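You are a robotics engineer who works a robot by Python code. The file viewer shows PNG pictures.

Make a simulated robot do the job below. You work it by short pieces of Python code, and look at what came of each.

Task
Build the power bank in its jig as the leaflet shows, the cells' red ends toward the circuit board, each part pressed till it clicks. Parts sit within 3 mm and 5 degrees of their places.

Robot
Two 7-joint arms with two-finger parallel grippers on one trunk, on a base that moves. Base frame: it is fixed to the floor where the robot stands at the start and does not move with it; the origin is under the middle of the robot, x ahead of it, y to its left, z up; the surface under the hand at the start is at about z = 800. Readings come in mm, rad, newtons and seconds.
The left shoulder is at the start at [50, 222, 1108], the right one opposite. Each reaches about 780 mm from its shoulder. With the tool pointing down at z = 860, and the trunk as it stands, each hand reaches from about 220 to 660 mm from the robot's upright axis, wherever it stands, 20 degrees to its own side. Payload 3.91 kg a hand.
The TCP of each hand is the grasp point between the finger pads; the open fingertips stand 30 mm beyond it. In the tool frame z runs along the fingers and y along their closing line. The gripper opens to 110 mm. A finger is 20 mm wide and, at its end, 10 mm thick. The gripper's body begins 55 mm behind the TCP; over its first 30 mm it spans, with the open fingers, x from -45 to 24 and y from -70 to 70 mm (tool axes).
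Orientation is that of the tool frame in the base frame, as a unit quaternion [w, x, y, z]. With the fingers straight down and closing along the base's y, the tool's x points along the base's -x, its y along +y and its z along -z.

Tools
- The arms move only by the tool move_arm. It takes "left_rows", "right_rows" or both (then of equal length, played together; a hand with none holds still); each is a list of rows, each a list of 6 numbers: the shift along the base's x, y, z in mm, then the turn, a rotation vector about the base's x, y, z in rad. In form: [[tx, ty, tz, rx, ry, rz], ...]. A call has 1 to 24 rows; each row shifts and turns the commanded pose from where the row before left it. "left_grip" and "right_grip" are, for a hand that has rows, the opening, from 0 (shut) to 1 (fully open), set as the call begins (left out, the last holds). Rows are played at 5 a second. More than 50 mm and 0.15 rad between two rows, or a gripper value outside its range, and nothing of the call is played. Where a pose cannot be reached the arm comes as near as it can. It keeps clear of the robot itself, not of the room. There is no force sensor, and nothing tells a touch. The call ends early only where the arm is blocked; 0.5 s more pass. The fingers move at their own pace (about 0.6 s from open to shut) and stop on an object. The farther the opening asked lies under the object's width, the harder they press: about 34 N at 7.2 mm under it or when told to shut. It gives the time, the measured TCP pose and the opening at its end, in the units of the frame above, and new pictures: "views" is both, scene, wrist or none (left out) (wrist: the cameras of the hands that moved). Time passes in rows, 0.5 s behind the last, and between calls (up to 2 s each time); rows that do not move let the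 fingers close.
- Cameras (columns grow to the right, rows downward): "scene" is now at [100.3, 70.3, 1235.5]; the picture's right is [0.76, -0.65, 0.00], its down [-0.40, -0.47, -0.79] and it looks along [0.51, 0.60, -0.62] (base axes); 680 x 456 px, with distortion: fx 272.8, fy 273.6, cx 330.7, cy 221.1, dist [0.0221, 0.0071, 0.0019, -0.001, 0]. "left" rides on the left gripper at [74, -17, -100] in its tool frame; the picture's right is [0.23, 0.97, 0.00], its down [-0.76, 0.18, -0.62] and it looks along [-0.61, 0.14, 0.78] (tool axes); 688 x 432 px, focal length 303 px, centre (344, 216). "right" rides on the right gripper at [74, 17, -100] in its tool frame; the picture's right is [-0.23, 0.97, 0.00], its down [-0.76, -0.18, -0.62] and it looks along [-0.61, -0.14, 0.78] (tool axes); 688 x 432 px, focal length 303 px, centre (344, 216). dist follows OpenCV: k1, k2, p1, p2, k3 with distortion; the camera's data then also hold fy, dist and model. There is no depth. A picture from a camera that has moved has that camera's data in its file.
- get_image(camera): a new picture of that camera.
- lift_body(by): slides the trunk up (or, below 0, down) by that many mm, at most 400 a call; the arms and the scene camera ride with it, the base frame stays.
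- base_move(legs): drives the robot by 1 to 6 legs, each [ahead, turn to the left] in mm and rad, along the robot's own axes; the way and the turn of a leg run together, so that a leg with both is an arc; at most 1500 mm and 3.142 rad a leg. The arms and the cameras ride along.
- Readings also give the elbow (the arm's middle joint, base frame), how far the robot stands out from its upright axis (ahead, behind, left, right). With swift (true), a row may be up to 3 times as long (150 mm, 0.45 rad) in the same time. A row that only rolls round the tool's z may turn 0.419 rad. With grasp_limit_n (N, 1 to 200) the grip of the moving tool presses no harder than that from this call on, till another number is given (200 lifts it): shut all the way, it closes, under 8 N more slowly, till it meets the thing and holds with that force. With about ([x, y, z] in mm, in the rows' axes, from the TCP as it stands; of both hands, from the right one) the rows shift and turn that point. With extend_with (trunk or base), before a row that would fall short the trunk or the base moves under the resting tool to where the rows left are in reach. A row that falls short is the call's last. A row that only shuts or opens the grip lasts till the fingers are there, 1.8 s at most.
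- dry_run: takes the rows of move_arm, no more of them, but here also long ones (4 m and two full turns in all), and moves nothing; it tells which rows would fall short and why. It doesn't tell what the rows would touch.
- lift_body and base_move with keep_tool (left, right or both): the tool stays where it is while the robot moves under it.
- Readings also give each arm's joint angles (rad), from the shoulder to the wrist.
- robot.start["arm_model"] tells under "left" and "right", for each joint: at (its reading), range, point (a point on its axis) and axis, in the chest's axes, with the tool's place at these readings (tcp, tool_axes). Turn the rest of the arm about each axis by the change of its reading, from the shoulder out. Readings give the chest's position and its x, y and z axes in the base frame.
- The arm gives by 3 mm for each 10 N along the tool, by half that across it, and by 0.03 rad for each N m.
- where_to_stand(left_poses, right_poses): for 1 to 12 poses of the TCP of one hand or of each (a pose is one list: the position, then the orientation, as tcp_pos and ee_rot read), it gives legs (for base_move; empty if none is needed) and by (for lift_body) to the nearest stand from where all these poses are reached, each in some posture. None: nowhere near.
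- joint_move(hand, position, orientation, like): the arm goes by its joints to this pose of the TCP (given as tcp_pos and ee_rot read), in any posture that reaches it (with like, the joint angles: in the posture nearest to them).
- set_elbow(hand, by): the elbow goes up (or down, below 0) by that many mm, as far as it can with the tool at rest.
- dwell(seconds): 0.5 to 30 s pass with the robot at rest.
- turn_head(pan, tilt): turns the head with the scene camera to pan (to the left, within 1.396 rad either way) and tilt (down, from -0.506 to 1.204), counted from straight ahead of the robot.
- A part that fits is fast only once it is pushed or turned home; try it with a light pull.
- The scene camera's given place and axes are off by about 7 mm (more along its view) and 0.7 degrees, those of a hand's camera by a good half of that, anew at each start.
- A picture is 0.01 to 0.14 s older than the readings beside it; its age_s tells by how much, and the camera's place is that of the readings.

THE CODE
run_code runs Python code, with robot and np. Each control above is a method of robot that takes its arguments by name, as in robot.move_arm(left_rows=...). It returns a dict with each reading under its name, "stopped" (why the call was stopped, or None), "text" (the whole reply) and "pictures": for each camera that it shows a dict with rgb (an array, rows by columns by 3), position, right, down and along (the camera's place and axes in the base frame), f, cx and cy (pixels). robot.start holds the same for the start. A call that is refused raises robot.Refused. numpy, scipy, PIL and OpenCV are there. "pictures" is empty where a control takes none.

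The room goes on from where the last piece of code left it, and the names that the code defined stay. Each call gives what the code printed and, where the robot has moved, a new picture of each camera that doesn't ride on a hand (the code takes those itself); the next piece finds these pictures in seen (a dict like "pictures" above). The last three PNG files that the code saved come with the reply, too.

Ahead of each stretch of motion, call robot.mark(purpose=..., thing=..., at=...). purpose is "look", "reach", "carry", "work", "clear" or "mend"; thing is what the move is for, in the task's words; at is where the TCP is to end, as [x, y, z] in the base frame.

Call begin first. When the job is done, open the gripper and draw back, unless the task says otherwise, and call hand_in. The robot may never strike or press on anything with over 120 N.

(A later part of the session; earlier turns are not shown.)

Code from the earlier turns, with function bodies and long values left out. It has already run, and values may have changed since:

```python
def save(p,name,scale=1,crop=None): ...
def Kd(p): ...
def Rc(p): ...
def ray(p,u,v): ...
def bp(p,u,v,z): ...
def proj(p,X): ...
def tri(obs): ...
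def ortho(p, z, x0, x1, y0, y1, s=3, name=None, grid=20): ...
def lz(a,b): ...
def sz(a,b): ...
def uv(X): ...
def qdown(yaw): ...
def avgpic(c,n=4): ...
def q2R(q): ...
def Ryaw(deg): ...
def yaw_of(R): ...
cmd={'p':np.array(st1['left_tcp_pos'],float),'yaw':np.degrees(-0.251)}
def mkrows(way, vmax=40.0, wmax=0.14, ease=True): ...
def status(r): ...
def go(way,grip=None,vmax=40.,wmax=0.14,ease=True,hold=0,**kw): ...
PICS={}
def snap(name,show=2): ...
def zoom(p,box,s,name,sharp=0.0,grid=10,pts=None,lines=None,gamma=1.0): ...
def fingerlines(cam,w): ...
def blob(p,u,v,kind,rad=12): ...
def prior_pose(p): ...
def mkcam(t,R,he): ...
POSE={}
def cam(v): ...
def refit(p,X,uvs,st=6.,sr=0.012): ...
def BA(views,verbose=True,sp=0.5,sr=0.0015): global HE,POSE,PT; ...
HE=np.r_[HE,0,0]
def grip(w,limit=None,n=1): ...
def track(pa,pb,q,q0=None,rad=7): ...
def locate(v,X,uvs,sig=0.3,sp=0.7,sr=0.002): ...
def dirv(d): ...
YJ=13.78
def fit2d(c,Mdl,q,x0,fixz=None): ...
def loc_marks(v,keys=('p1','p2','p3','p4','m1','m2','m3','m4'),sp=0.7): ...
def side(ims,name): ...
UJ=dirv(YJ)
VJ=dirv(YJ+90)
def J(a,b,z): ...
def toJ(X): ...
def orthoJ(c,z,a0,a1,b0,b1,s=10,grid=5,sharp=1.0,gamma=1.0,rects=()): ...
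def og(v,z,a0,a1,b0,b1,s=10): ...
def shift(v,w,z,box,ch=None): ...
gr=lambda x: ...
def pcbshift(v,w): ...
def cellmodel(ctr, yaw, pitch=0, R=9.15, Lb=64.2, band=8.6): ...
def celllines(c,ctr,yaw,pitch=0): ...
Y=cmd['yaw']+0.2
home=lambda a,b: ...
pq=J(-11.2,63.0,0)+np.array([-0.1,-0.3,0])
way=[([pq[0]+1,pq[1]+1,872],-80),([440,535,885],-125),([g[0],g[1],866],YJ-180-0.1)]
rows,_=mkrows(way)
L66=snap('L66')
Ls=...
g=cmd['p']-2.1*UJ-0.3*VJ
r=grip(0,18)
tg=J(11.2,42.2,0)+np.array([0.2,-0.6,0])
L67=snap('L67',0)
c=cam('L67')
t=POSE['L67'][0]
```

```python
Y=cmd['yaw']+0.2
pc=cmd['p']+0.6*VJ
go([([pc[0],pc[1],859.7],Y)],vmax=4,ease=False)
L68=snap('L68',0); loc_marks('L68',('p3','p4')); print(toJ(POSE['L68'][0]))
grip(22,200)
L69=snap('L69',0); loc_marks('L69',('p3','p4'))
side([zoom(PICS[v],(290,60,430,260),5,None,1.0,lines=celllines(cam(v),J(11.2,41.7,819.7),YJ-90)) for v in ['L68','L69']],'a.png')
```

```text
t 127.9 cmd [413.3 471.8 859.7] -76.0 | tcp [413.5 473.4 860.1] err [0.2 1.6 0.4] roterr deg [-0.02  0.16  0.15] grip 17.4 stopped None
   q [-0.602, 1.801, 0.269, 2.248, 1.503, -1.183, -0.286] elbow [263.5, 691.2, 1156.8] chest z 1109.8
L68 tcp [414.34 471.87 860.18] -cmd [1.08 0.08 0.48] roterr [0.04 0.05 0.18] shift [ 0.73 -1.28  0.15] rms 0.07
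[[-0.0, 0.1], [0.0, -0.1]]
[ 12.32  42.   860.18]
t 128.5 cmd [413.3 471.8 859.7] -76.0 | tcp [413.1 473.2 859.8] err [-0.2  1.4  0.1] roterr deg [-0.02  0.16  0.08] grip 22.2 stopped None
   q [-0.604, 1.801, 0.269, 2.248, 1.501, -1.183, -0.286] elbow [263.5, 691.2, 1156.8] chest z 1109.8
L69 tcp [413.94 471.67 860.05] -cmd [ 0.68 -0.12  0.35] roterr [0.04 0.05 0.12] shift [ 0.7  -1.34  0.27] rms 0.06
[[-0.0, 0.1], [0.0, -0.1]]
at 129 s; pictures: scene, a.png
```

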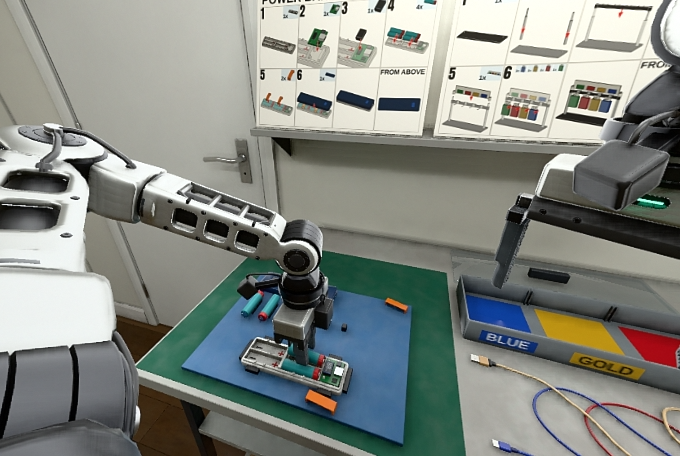

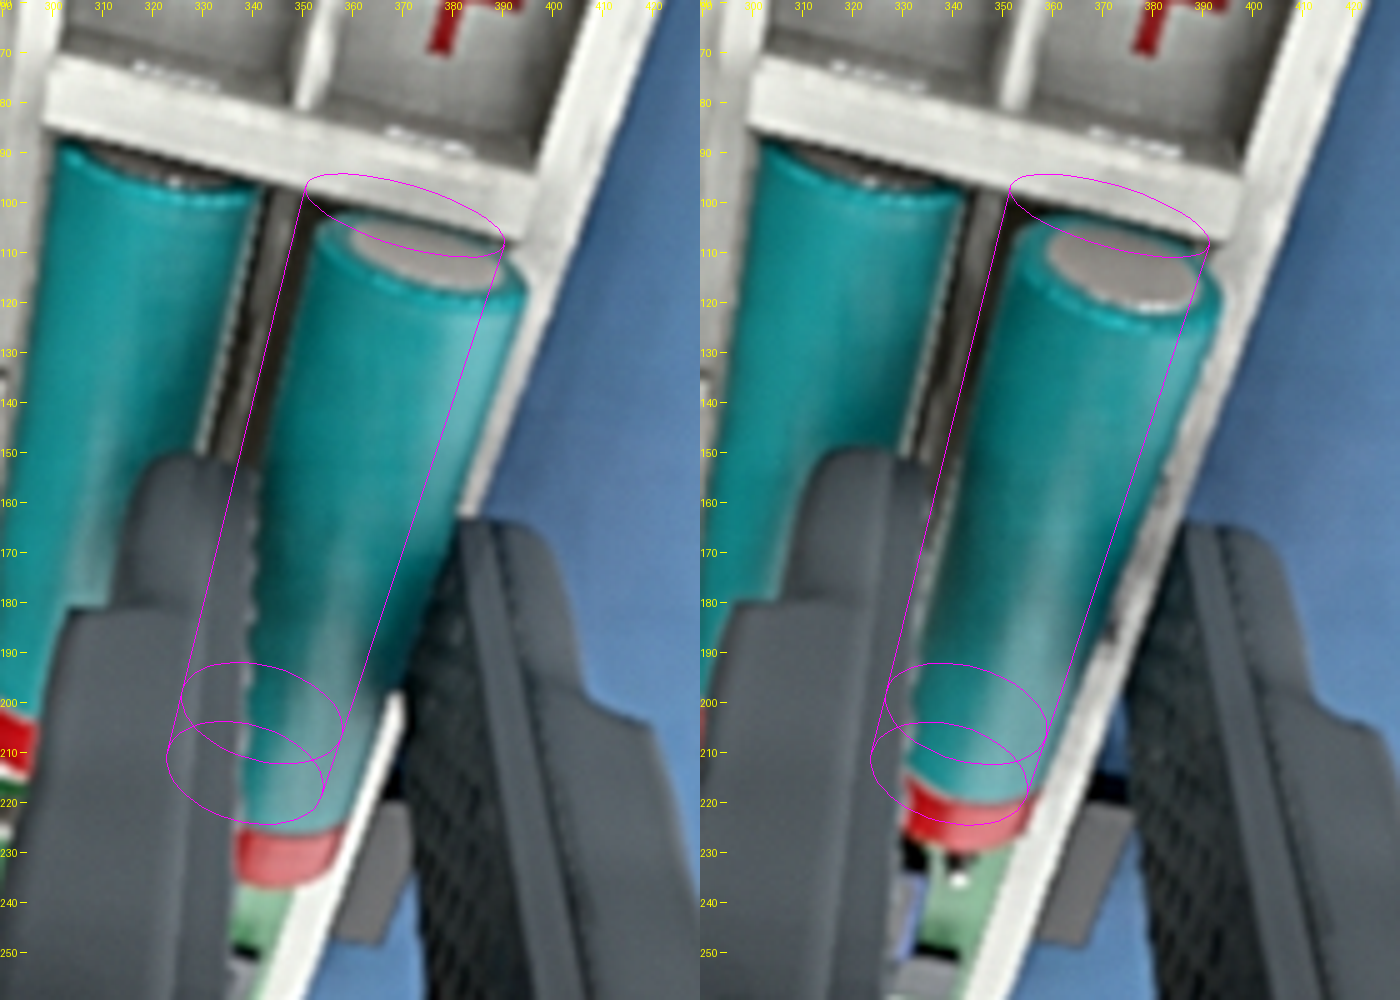

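```python
pc=J(11.2,45.5,0)+np.array([-0.5,-0.2,0])
robot.mark(purpose="work", thing="cell", at=[pc[0],pc[1],860])
go([([cmd['p'][0],cmd['p'][1],866],Y),([pc[0],pc[1],872],Y)],vmax=7,ease=False)
go([([pc[0],pc[1],871],Y),([pc[0],pc[1],868],Y)],grip=0,vmax=1.5,ease=False)
go([([pc[0],pc[1],852.5],Y)],vmax=2.6,ease=False,hold=1)
L70=snap('L70',0); loc_marks('L70',('p3','p4'))
S7=avgpic('scene')
side([zoom(L70,(290,60,430,260),5,None,1.0,lines=celllines(cam('L70'),J(11.2,41.7,819.7),YJ-90)),zoom(S7,(270,335,345,400),10,None,0)],'a.png')
```

```text
t 129.3 cmd [411.9 474.8 872. ] -76.0 | tcp [411.  474.3 870.9] err [-0.9 -0.5 -1.1] roterr deg [-0.16 -0.02  0.15] grip 22.2 stopped None
   q [-0.499, 1.742, 0.244, 2.264, 1.52, -1.274, -0.312] elbow [249.3, 696.4, 1144.4] chest z 1106.2
t 130.1 cmd [411.9 474.8 868. ] -76.0 | tcp [410.7 476.1 868.2] err [-1.2  1.3  0.2] roterr deg [0.   0.   0.08] grip 0.2 stopped None
   q [-0.513, 1.749, 0.243, 2.262, 1.513, -1.258, -0.309] elbow [250.8, 698.2, 1146.1] chest z 1106.3
t 131.5 cmd [411.9 474.8 852.5] -76.0 | tcp [412.7 475.  857.8] err [0.8 0.2 5.3] roterr deg [ 0.13 -0.39 -0.01] grip 0.2 stopped None
   q [-0.569, 1.782, 0.248, 2.251, 1.496, -1.203, -0.297] elbow [256.3, 694.3, 1153.9] chest z 1107.9
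L70 tcp [413.01 474.72 859.3 ] -cmd [ 1.09 -0.09  6.8 ] roterr [ 0.2  -0.37  0.03] shift [0.69 0.24 0.45] rms 0.08
[[-0.1, 0.0], [0.1, -0.0]]
at 132 s; pictures: scene, a.png
```

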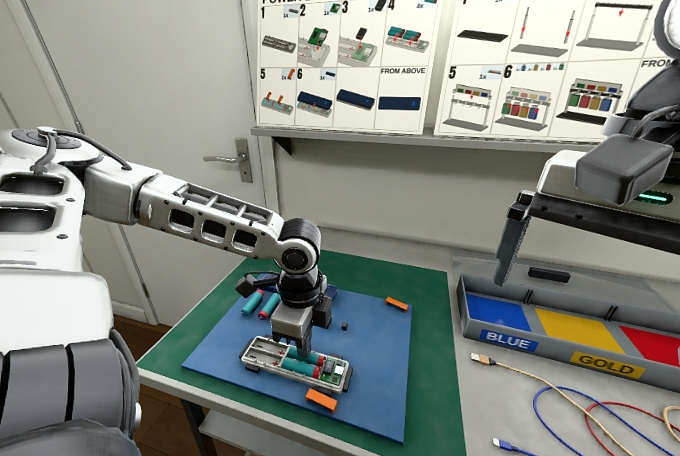

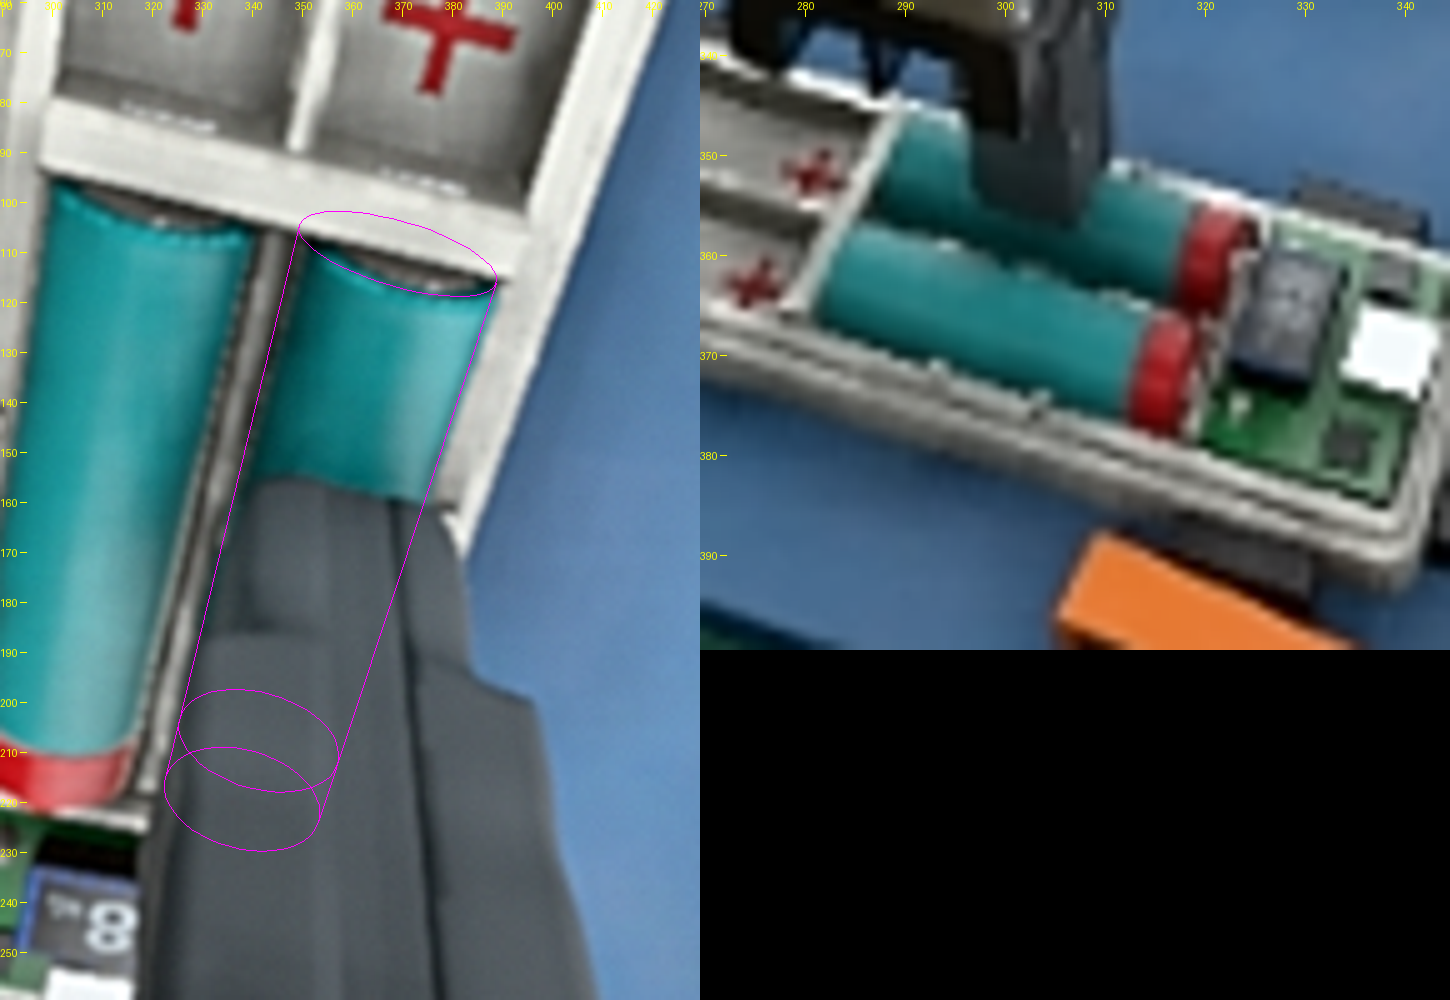

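```python
g=J(101.6,164.7,0)+np.array([0.5,-0.6,0])-2.1*UJ-0.3*VJ
robot.mark(purpose="reach", thing="cell", at=[g[0],g[1],847])
go([([pc[0],pc[1],865],Y)],vmax=7,ease=False)
go([([pc[0]+3,pc[1]+6,876],-82),([445,555,886],-125),([g[0],g[1],864],YJ-180-0.1)],grip=28)
L71=snap('L71',0); POSE['L71']=prior_pose(L71)
c=cam('L71');t=POSE['L71'][0];print(toJ(t))
zoom(L71,(230,45,420,245),6,'a.png',1.0,lines=celllines(c,np.r_[t[:2],817.2]-0.5*UJ,YJ-180))
```

```text
t 132.3 cmd [411.9 474.8 865. ] -76.0 | tcp [411.1 474.4 864.7] err [-0.8 -0.4 -0.3] roterr deg [ 0.09 -0.07 -0.08] grip 0.2 stopped None
   q [-0.529, 1.763, 0.241, 2.26, 1.51, -1.236, -0.304] elbow [254.6, 696.8, 1148.4] chest z 1107.0
t 135.1 cmd [470.4 610.9 864. ] -166.3 | tcp [471.2 610.4 864.2] err [ 0.8 -0.5  0.2] roterr deg [-0.23 -0.03  0.1 ] grip 27.7 stopped None
   q [-0.443, 1.354, 0.433, 1.834, 1.381, -1.6, -2.482] elbow [198.5, 710.7, 1049.0] chest z 1106.8
[100.05 163.53 864.27]
at 135 s; pictures: scene, a.png
```

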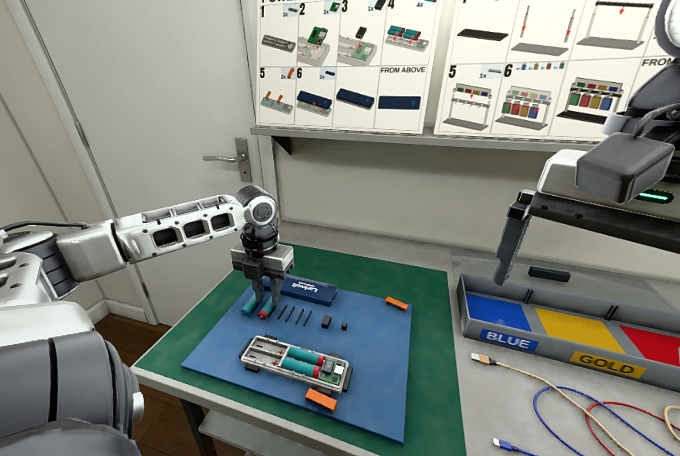

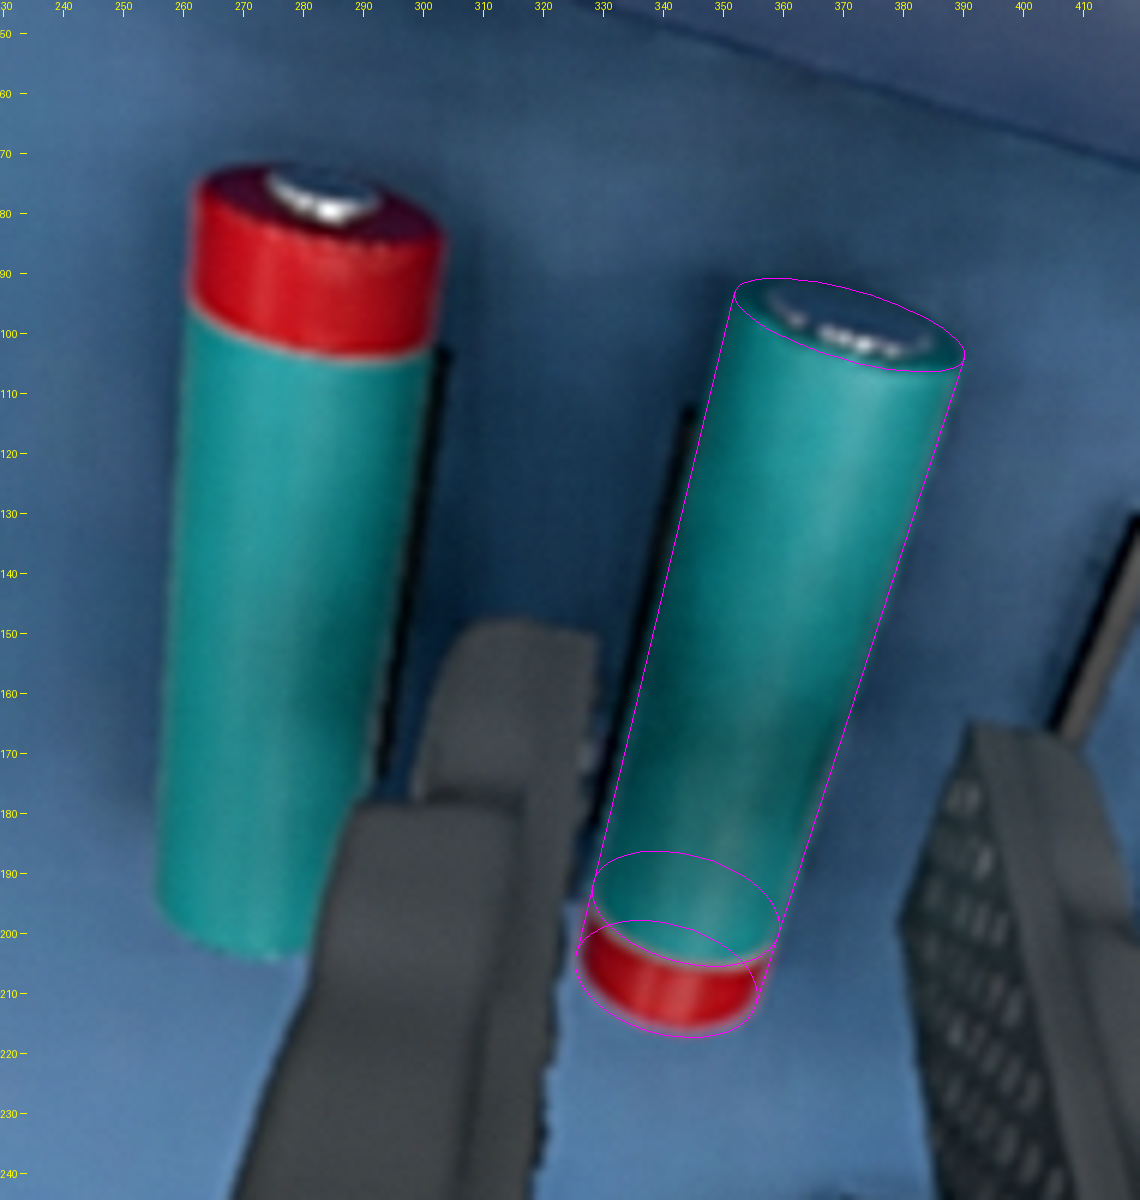

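```python
g=cmd['p'].copy()
go([([g[0],g[1],846.2],cmd['yaw'])],vmax=10,ease=False)
r=grip(0,18)
assert 16.5<r['left_grip_width']<18.8
tg=J(-11.2,113.9,0)+np.array([0.2,-0.4,0])
robot.mark(purpose="carry", thing="cell", at=[tg[0],tg[1],856])
go([([g[0]-1,g[1]-1,868],-164),([425,572,888],-122),([tg[0]+4,tg[1]+2,878],-80),([tg[0],tg[1],865],YJ-90+0.1)])
L72=snap('L72'); POSE['L72']=prior_pose(L72)
c=cam('L72');t=POSE['L72'][0];print(toJ(t))
orthoJ(c,820.7,-32,32,100,160,14,grid=2,gamma=1.5).save('b.png')
```

```text
t 135.9 cmd [470.4 610.9 846.2] -166.3 | tcp [469.9 610.  845.6] err [-0.5 -0.9 -0.6] roterr deg [-0.23 -0.03  0.21] grip 27.7 stopped None
   q [-0.471, 1.37, 0.386, 1.822, 1.377, -1.524, -2.477] elbow [201.7, 712.8, 1051.9] chest z 1107.0
t 136.9 cmd [470.4 610.9 846.2] -166.3 | tcp [469.8 610.4 846. ] err [-0.6 -0.5 -0.2] roterr deg [-0.23 -0.03 -0.01] grip 17.3 stopped None
   q [-0.471, 1.368, 0.389, 1.822, 1.375, -1.527, -2.484] elbow [201.7, 712.8, 1051.9] chest z 1107.0
t 140.0 cmd [374.6 535.7 865. ] -76.1 | tcp [374.5 534.5 864.4] err [-0.1 -1.2 -0.6] roterr deg [-0.07 -0.09  0.18] grip 17.3 stopped None
   q [-0.693, 1.15, 0.66, 2.323, 1.283, -1.731, -0.613] elbow [145.0, 709.8, 1018.3] chest z 1108.8
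[-11.52 112.68 864.65]
at 140 s; pictures: scene, L72.png, b.png
```

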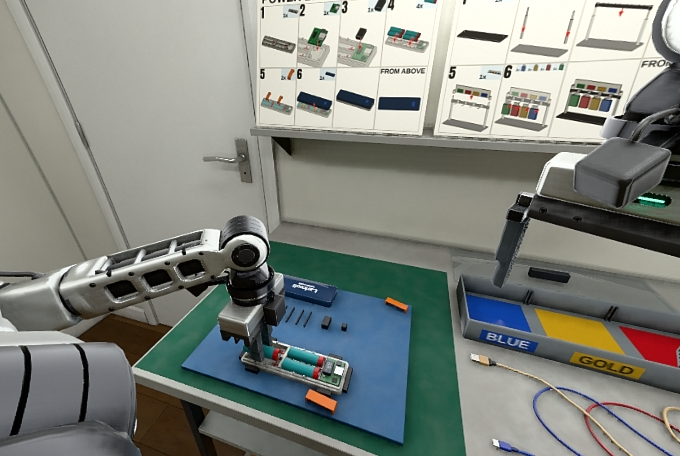

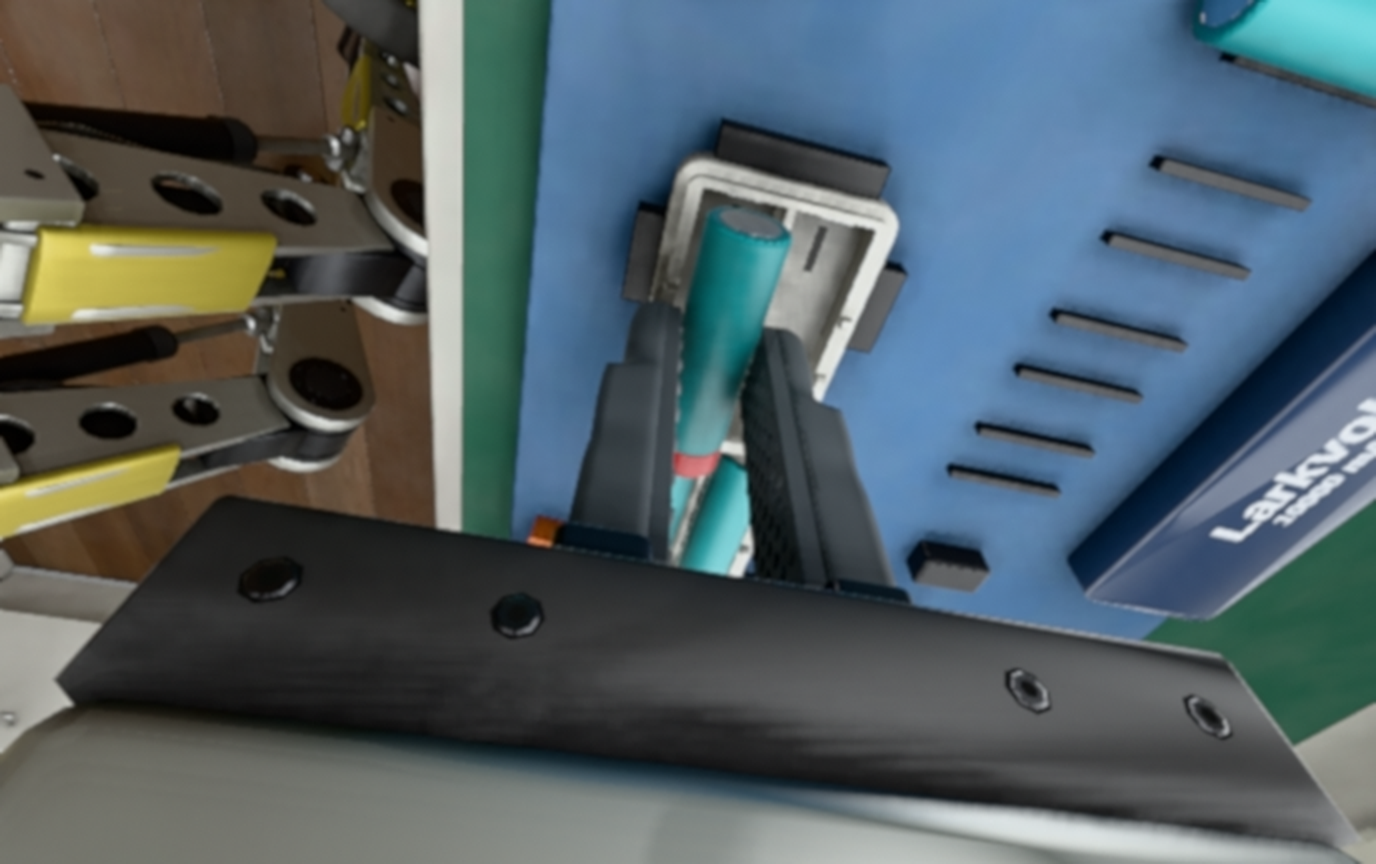

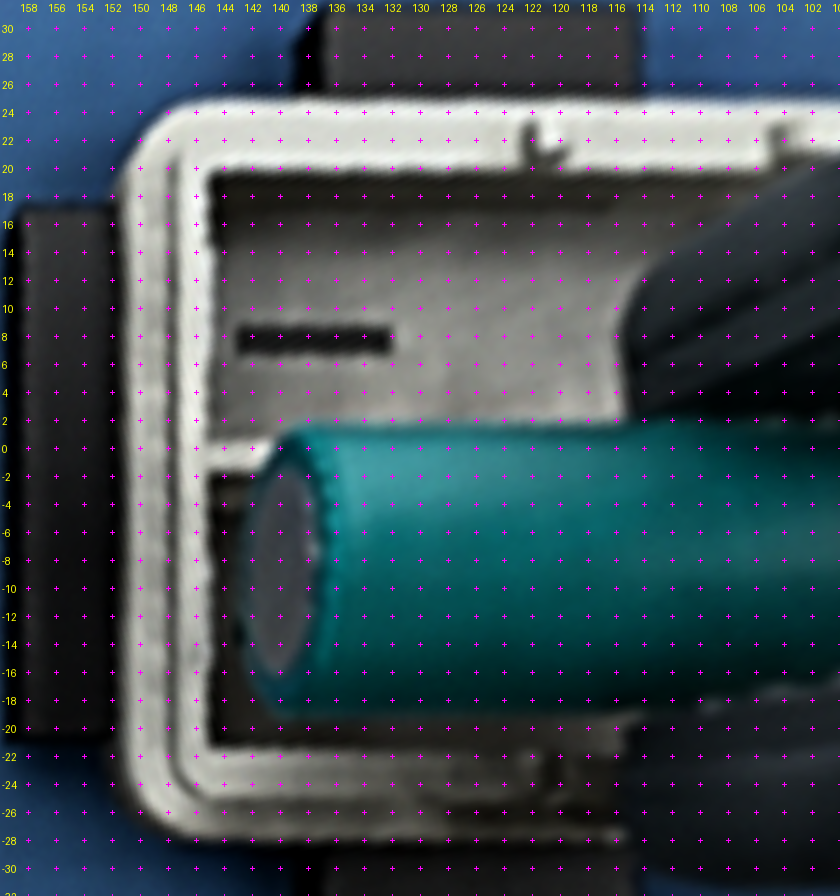

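```python
def corners(v,which=('C','D')):
    # inner corners of the lip at the far end, found as line crossings in a rectified picture
    c=mkcam(*prior_pose(PICS[v]),HE); c['rgb']=PICS[v]['rgb']; s=10
    def edge(a0,a1,b0,b1,axis,sign):
        g=np.array(orthoJ(c,820.7,a0,a1,b0,b1,s,grid=10000,sharp=0)).astype(float).mean(2)
        pr=g.mean(1 if axis=='a' else 0); d=sign*np.gradient(pr); k=d.argmax(); w=np.clip(d-0.5*d.max(),0,None); w[np.abs(np.arange(len(d))-k)>10]=0
        k=(w*np.arange(len(d))).sum()/w.sum(); return (a1 if axis=='a' else b1)-(k+.5)/s
    out={}
    ea=edge(18,23,141.5,144,'a',-1); eb=edge(8,18,143.3,147,'b',-1); out['C']=proj(c,J(ea,eb,820.7))[0]
    ea2=edge(-23,-18.5,141.5,144,'a',1); eb2=edge(-18,-8,143.3,147,'b',-1); out['D']=proj(c,J(ea2,eb2,820.7))[0]
    print(round(ea,2),round(eb,2),round(ea2,2),round(eb2,2))
    return out
PT['Cc']=J(20.7,145.9,820.7);PT['Dc']=J(-20.7,145.9,820.7)
def loc_far(v,marks=('m4',)):
    o=corners(v); X=[PT['Cc'],PT['Dc']];q=[o['C'],o['D']]
    c=mkcam(*prior_pose(PICS[v]),HE)
    for k in marks:
        a=proj(c,PT[k])[0]; X.append(PT[k]); q.append(blob(PICS[v],a[0],a[1],'dark',14))
    e=locate(v,X,q,0.3); print(e.round(1).tolist(),toJ(POSE[v][0]))
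loc_far('L72')
t=toJ(POSE['L72'][0]); Y=cmd['yaw']-0.2
pc=cmd['p']+(114.0-t[1])*VJ+(-11.3-t[0])*UJ; print(pc-cmd['p'])
assert np.abs(pc-cmd['p']).max()<1.5
go([([pc[0],pc[1],862],Y),([pc[0],pc[1],855.6],Y)],vmax=4,ease=False)
L73=snap('L73',0); loc_far('L73')
grip(23,200)
L74=snap('L74',0); loc_far('L74')
side([zoom(PICS[v],(300,60,450,260),4.5,None,1.0,lines=celllines(cam(v),J(-11.2,113.5,819.7),YJ-90)) for v in ['L73','L74']],'a.png')
```

```text
19.8 144.92 -21.48 144.98
L72 tcp [374.85 535.96 864.99] -cmd [ 0.28  0.26 -0.01] roterr [-0.06 -0.11  0.13] shift [0.5  1.11 0.34] rms 0.24
[[0.1, -0.3], [-0.0, -0.1], [-0.0, 0.5]] [-10.77 113.65 864.99]
[-0.59811333  0.21368306  0.        ]
t 141.0 cmd [374.  535.9 855.6] -76.3 | tcp [373.5 536.1 855.3] err [-0.5  0.2 -0.3] roterr deg [0.   0.   0.22] grip 17.3 stopped None
   q [-0.702, 1.143, 0.634, 2.316, 1.257, -1.705, -0.623] elbow [145.2, 709.1, 1012.7] chest z 1108.8
19.79 145.8 -21.46 146.28
L73 tcp [374.65 535.87 855.93] -cmd [ 0.68 -0.05  0.33] roterr [ 0.02 -0.05  0.27] shift [0.77 0.13 0.53] rms 0.3
[[0.2, -0.6], [-0.1, 0.3], [-0.0, 0.2]] [-10.98 113.6  855.93]
t 141.5 cmd [374.  535.9 855.6] -76.3 | tcp [373.4 536.2 855.1] err [-0.6  0.3 -0.5] roterr deg [0.   0.   0.13] grip 23.5 stopped None
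   q [-0.702, 1.143, 0.634, 2.316, 1.257, -1.705, -0.623] elbow [145.2, 709.1, 1012.7] chest z 1108.8
19.76 145.87 -21.47 146.1
L74 tcp [374.5  536.08 855.76] -cmd [0.53 0.16 0.16] roterr [ 0.01 -0.05  0.18] shift [0.72 0.19 0.55] rms 0.23
[[0.2, -0.4], [-0.0, 0.1], [-0.1, 0.3]] [-11.08 113.84 855.76]
at 142 s; pictures: scene, a.png
```

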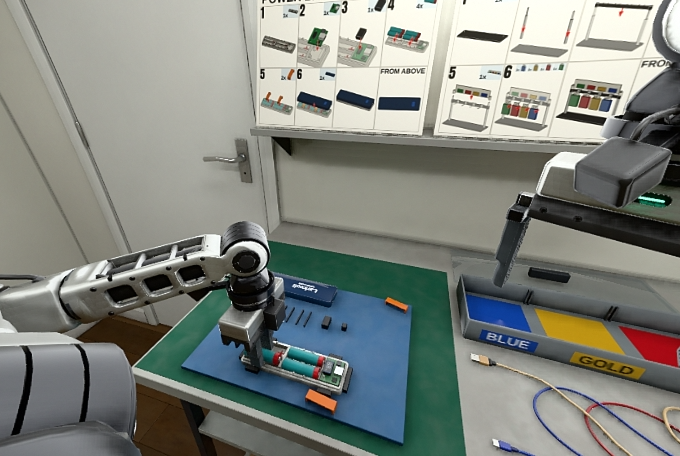

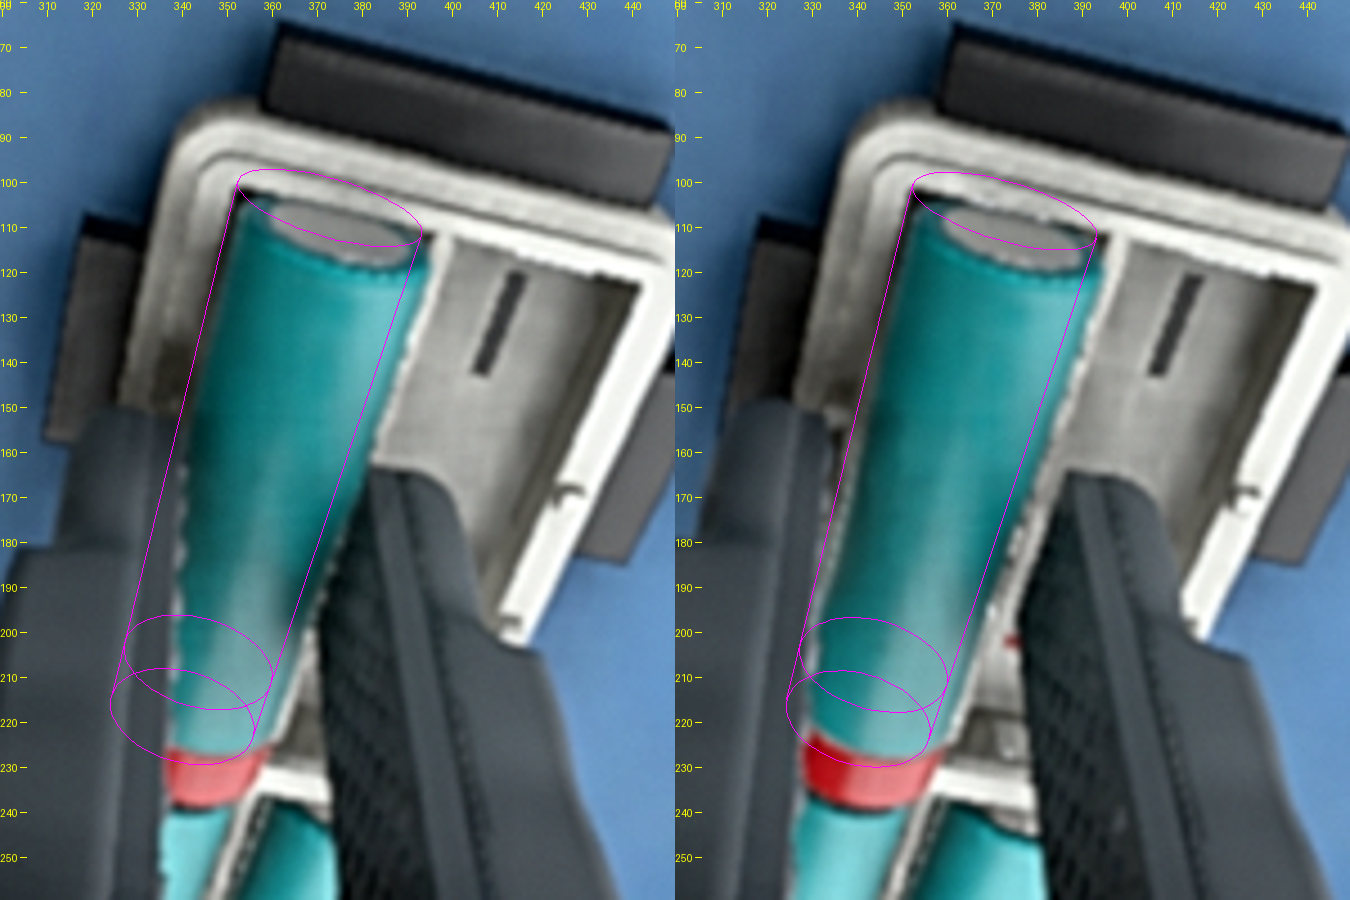

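```python
pc=cmd['p']-0.4*VJ
robot.mark(purpose="work", thing="cell", at=[pc[0],pc[1],860])
go([([pc[0],pc[1],869],Y)],vmax=7,ease=False)
go([([pc[0],pc[1],869],Y),([pc[0],pc[1],867],Y)],grip=0,vmax=0.7,ease=False)
go([([pc[0],pc[1],851.5],Y)],vmax=2.7,ease=False,hold=1)
L75=snap('L75',0); loc_far('L75')
S8=avgpic('scene')
side([zoom(L75,(300,60,450,260),4.5,None,1.0,lines=celllines(cam('L75'),J(-11.2,113.5,819.7),YJ-90)),zoom(S8,(230,325,320,390),9,None,0)],'a.png')
```

```text
t 142.4 cmd [374.1 535.5 869. ] -76.3 | tcp [374.5 535.5 868.5] err [ 0.4 -0.  -0.5] roterr deg [-0.16 -0.02  0.13] grip 23.5 stopped None
   q [-0.688, 1.147, 0.672, 2.328, 1.292, -1.747, -0.616] elbow [149.7, 707.9, 1013.0] chest z 1108.8
t 143.8 cmd [374.1 535.5 867. ] -76.3 | tcp [374.  536.  866.8] err [-0.1  0.5 -0.2] roterr deg [-0.16 -0.02  0.13] grip 0.0 stopped None
   q [-0.689, 1.147, 0.67, 2.327, 1.29, -1.744, -0.618] elbow [149.7, 707.9, 1013.0] chest z 1108.8
t 145.3 cmd [374.1 535.5 851.5] -76.3 | tcp [375.  537.4 858. ] err [0.9 1.9 6.5] roterr deg [-0.05 -0.25 -0.03] grip 0.0 stopped None
   q [-0.696, 1.143, 0.639, 2.32, 1.258, -1.712, -0.623] elbow [144.6, 707.9, 1011.3] chest z 1108.8
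20.64 146.02 -20.64 146.27
L75 tcp [374.53 535.85 859.19] -cmd [0.46 0.32 7.69] roterr [-0.03 -0.27  0.03] shift [-0.   -0.21  0.44] rms 0.29
[[0.1, -0.5], [-0.1, 0.0], [-0.1, 0.5]] [-11.11 113.61 859.19]
at 145 s; pictures: scene, a.png
```

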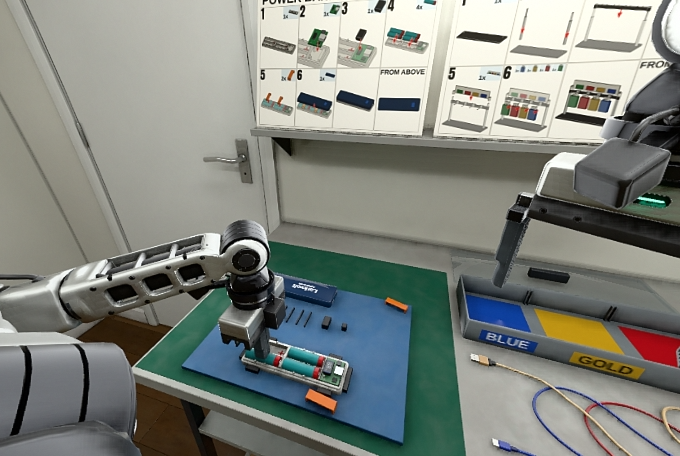

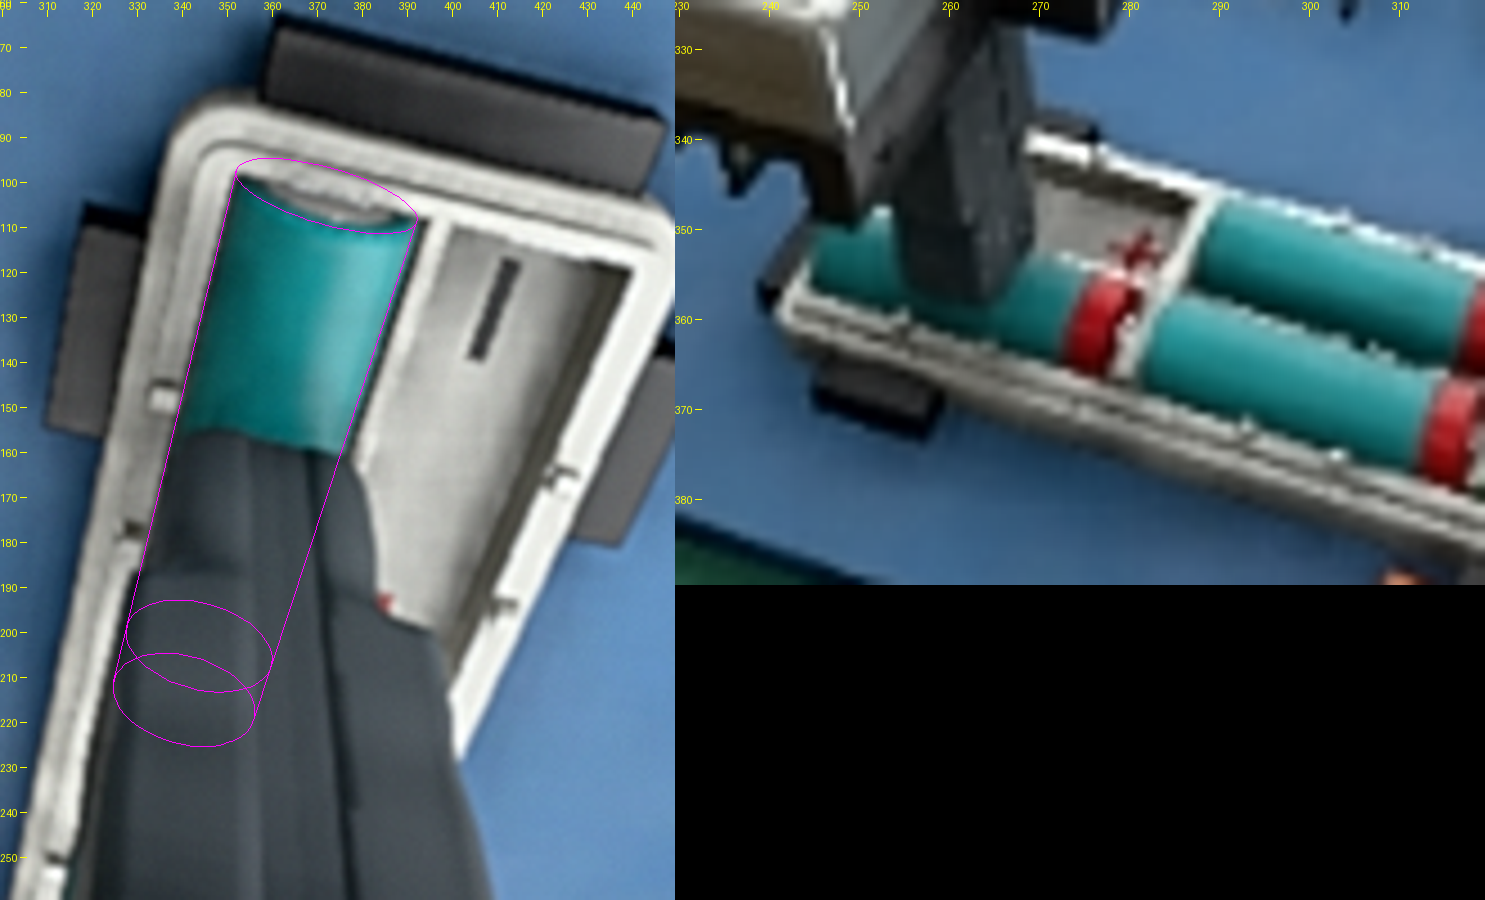

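```python
g=J(99.6,204.6,0)+np.array([-0.2,-0.3,0])
robot.mark(purpose="reach", thing="cell", at=[g[0],g[1],847])
go([([pc[0],pc[1],865],Y)],vmax=7,ease=False)
way=[([pc[0]+3,pc[1]+5,876],-70),([422,600,886],-28),([g[0],g[1],864],YJ-0.1)]
go(way,grip=28)
L76=snap('L76',0); POSE['L76']=prior_pose(L76)
c=cam('L76');t=POSE['L76'][0];print(toJ(t))
zoom(L76,(280,45,440,245),6,'a.png',1.0,lines=celllines(c,np.r_[t[:2],817.2]+0.5*UJ,YJ))
```

```text
t 146.0 cmd [374.1 535.5 865. ] -76.3 | tcp [373.9 535.9 864.4] err [-0.2  0.4 -0.6] roterr deg [ 0.02 -0.16  0.13] grip 0.0 stopped None
   q [-0.688, 1.143, 0.661, 2.325, 1.283, -1.738, -0.618] elbow [147.8, 708.5, 1012.5] chest z 1107.5
t 148.9 cmd [460.2 650.3 864. ] 13.7 | tcp [462.1 650.5 864.2] err [1.9 0.2 0.2] roterr deg [ 0.    0.   -0.13] grip 27.8 stopped None
   q [-0.494, 1.239, 0.583, 1.777, 1.297, -1.689, 0.504] elbow [181.2, 709.0, 1024.7] chest z 1107.9
[100.75 204.55 864.42]
at 149 s; pictures: scene, a.png
```

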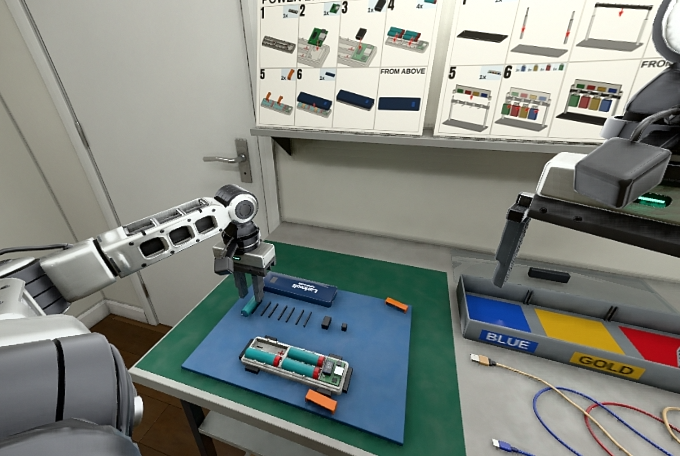

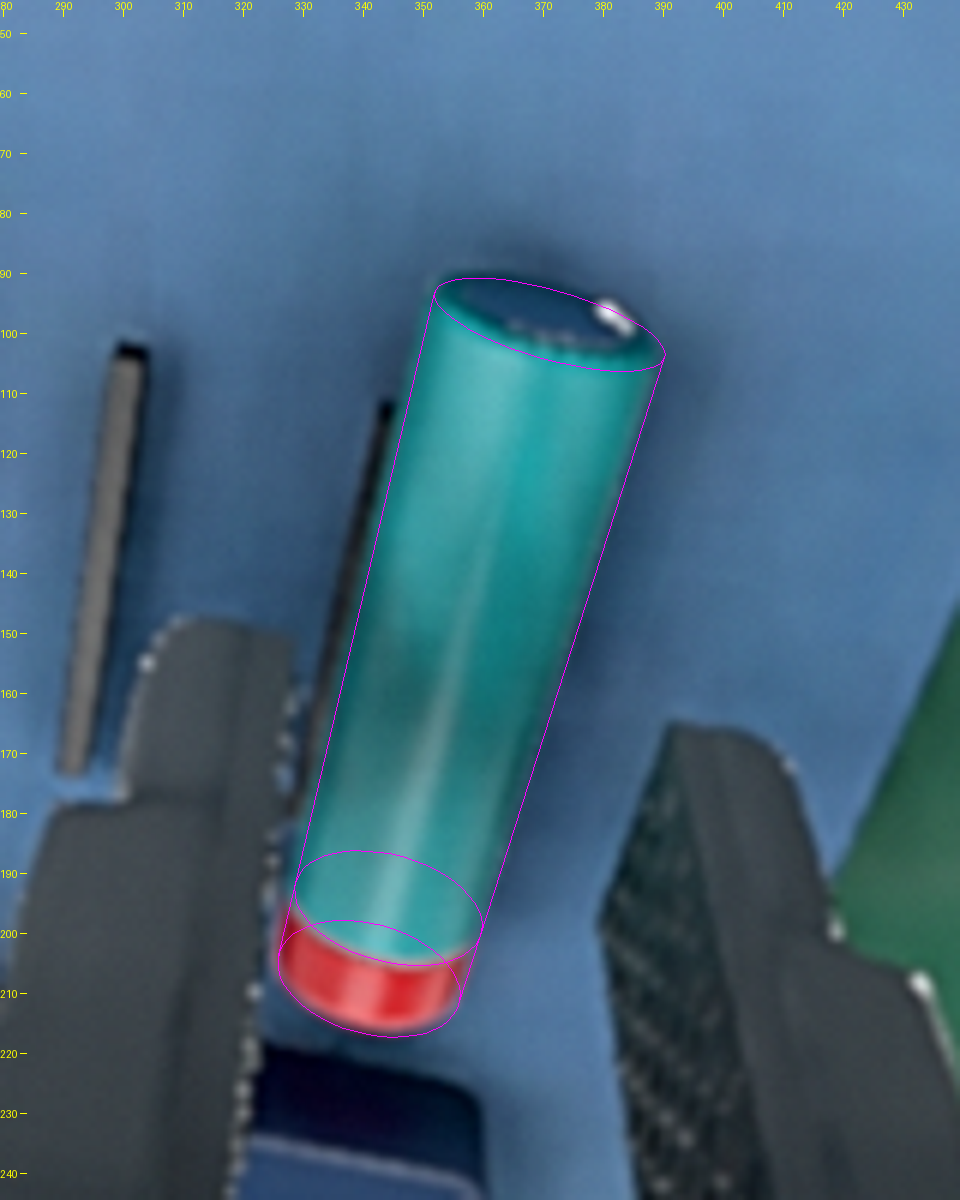

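```python
print(cmd)
print(PT)
v=snap('L77',2)
```

```text
{'p': array([460.17899025, 650.2873326 , 864.        ]), 'yaw': 13.68}
{'A': array([398.83663458, 396.77105214, 821.01354919]), 'B': array([438.73397878, 406.71411979, 820.5701633 ]), 'C': array([397.71197465, 574.68210114, 820.67083015]), 'b1': array([486.76437915, 355.75410042, 811.26975222]), 'b2': array([526.40191836, 346.99460129, 811.72111162]), 'b3': array([533.77839307, 377.43650546, 809.86311803]), 'b4': array([494.1986979 , 386.1559254 , 808.34959973]), 'bA': array([447.89653602, 324.20709502, 809.03011379]), 'bC': array([491.80084098, 350.65170518, 809.63542912]), 'bD': array([451.41586738, 354.83705029, 807.75138291]), 'd1': array([470.36074631, 481.00341439, 814.97853728]), 'd2': array([459.98740887, 488.45779353, 815.27913948]), 'd3': array([472.84197323, 505.91088096, 815.02693073]), 'd4': array([482.99320408, 497.8866675 , 815.57792388]), 'dv1': array([390.62839644, 430.15108604, 823.40404037]), 'dv2': array([430.60504605, 440.3526778 , 822.5368638 ]), 'h1': array([494.24835293, 359.27800475, 809.91211937]), 'h2': array([522.43835286, 353.22221673, 810.06761598]), 'hA': array([454.53894237, 328.37471406, 808.63166258]), 'iA': array([452.63342124, 342.29865651, 811.01585389]), 'iB': array([459.82222979, 342.04454651, 813.15009284]), 'iC': array([460.34078662, 349.32145033, 813.23887857]), 'iD': array([452.95882772, 349.97013582, 811.81806608]), 'k1': array([493.65809427, 476.80273993, 813.67416572]), 'k2': array([489.14045608, 488.58862064, 815.69354207]), 'k3': array([508.35856465, 492.86814249, 823.53189749]), 'k4': array([513.38670194, 481.77094141, 820.57086267]), 'l1': array([402.77773786, 400.46553461, 821.09618057]), 'l2': array([401.56870218, 405.35711421, 820.72492708]), 'l3': array([433.71599084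, 408.12508717, 820.87504456]), 'l4': array([432.57308298, 413.20998462, 820.48297861]), 'm1': array([386.29673224, 487.72178486, 811.19520588]), 'm2': array([408.07294222, 492.96229511, 811.29790501]), 'm3': array([369.37025008, 557.34373105, 811.29141539]), 'm4': array([391.04639042, 562.67509936, 811.25061163]), 'p1': array([396.77828638, 444.49392996, 811.33875199]), 'p2': array([418.53721447, 449.794918  , 811.24397524]), 'p3': array([379.72694117, 514.27299227, 811.27      ]), 'p4': array([401.48221282, 519.60854802, 811.27      ]), 'pin1': array([398.37263559, 424.58339111, 826.72776269]), 'pin2': array([426.47868708, 431.66109316, 826.15992449]), 'post1': array([398.26913637, 424.69463523, 820.81310711]), 'post2': array([426.40079661, 431.66915131, 820.54740704]), 'u1': array([504.04508611, 371.17811226, 817.34599285]), 'u2': array([516.8314009 , 368.6788564 , 818.03228834]), 'u3': array([521.27491053, 382.77397527, 815.1939363 ]), 'u4': array([508.3840383 , 385.62169983, 813.60794121]), 'uA': array([464.17865312, 341.84297631, 813.7749206 ]), 'uB': array([476.96767686, 340.78076398, 815.28912662]), 'uC': array([478.57248593, 354.52671656, 814.77735073]), 'uD': array([465.01482391, 355.63844956, 814.64362628]), 'Cc': array([397.73194512, 574.78332389, 820.7       ]), 'Dc': array([357.52354125, 564.92207352, 820.7       ])}
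at 149 s; pictures: L77.png
```

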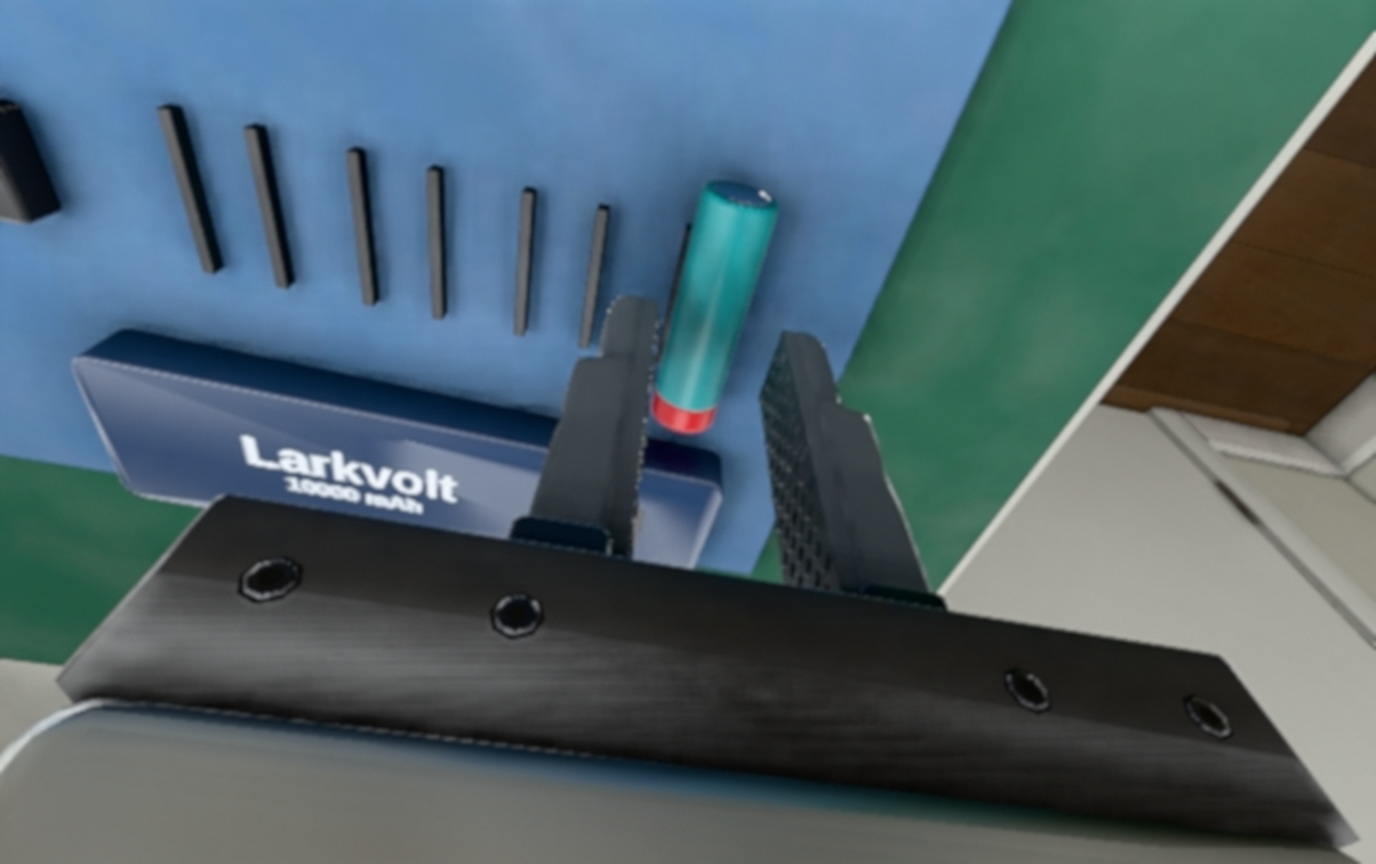

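```python
p=cmd['p'].copy(); p[2]=846.2
robot.mark(purpose='reach',thing='cell',at=p.tolist())
go([(p,cmd['yaw'])],vmax=10)
r=grip(0,18)
print({k:v for k,v in r.items() if 'open' in k or 'grip' in k})
v=snap('L78',2)
```

```text
t 149.7 cmd [460.2 650.3 846.2] 13.7 | tcp [461.5 651.2 845.8] err [ 1.3  0.9 -0.4] roterr deg [-0.01  0.11 -0.13] grip 27.8 stopped None
   q [-0.492, 1.23, 0.532, 1.763, 1.281, -1.641, 0.503] elbow [178.4, 704.9, 1020.8] chest z 1107.9
t 150.5 cmd [460.2 650.3 846.2] 13.7 | tcp [461.5 650.8 846. ] err [ 1.3  0.5 -0.2] roterr deg [-0.23 -0.03 -0.13] grip 17.2 stopped None
   q [-0.492, 1.229, 0.534, 1.765, 1.281, -1.642, 0.501] elbow [177.9, 705.9, 1019.5] chest z 1107.9
{'left_grip_width': 17.2, 'right_grip_width': 110.0}
at 151 s; pictures: scene, L78.png
```

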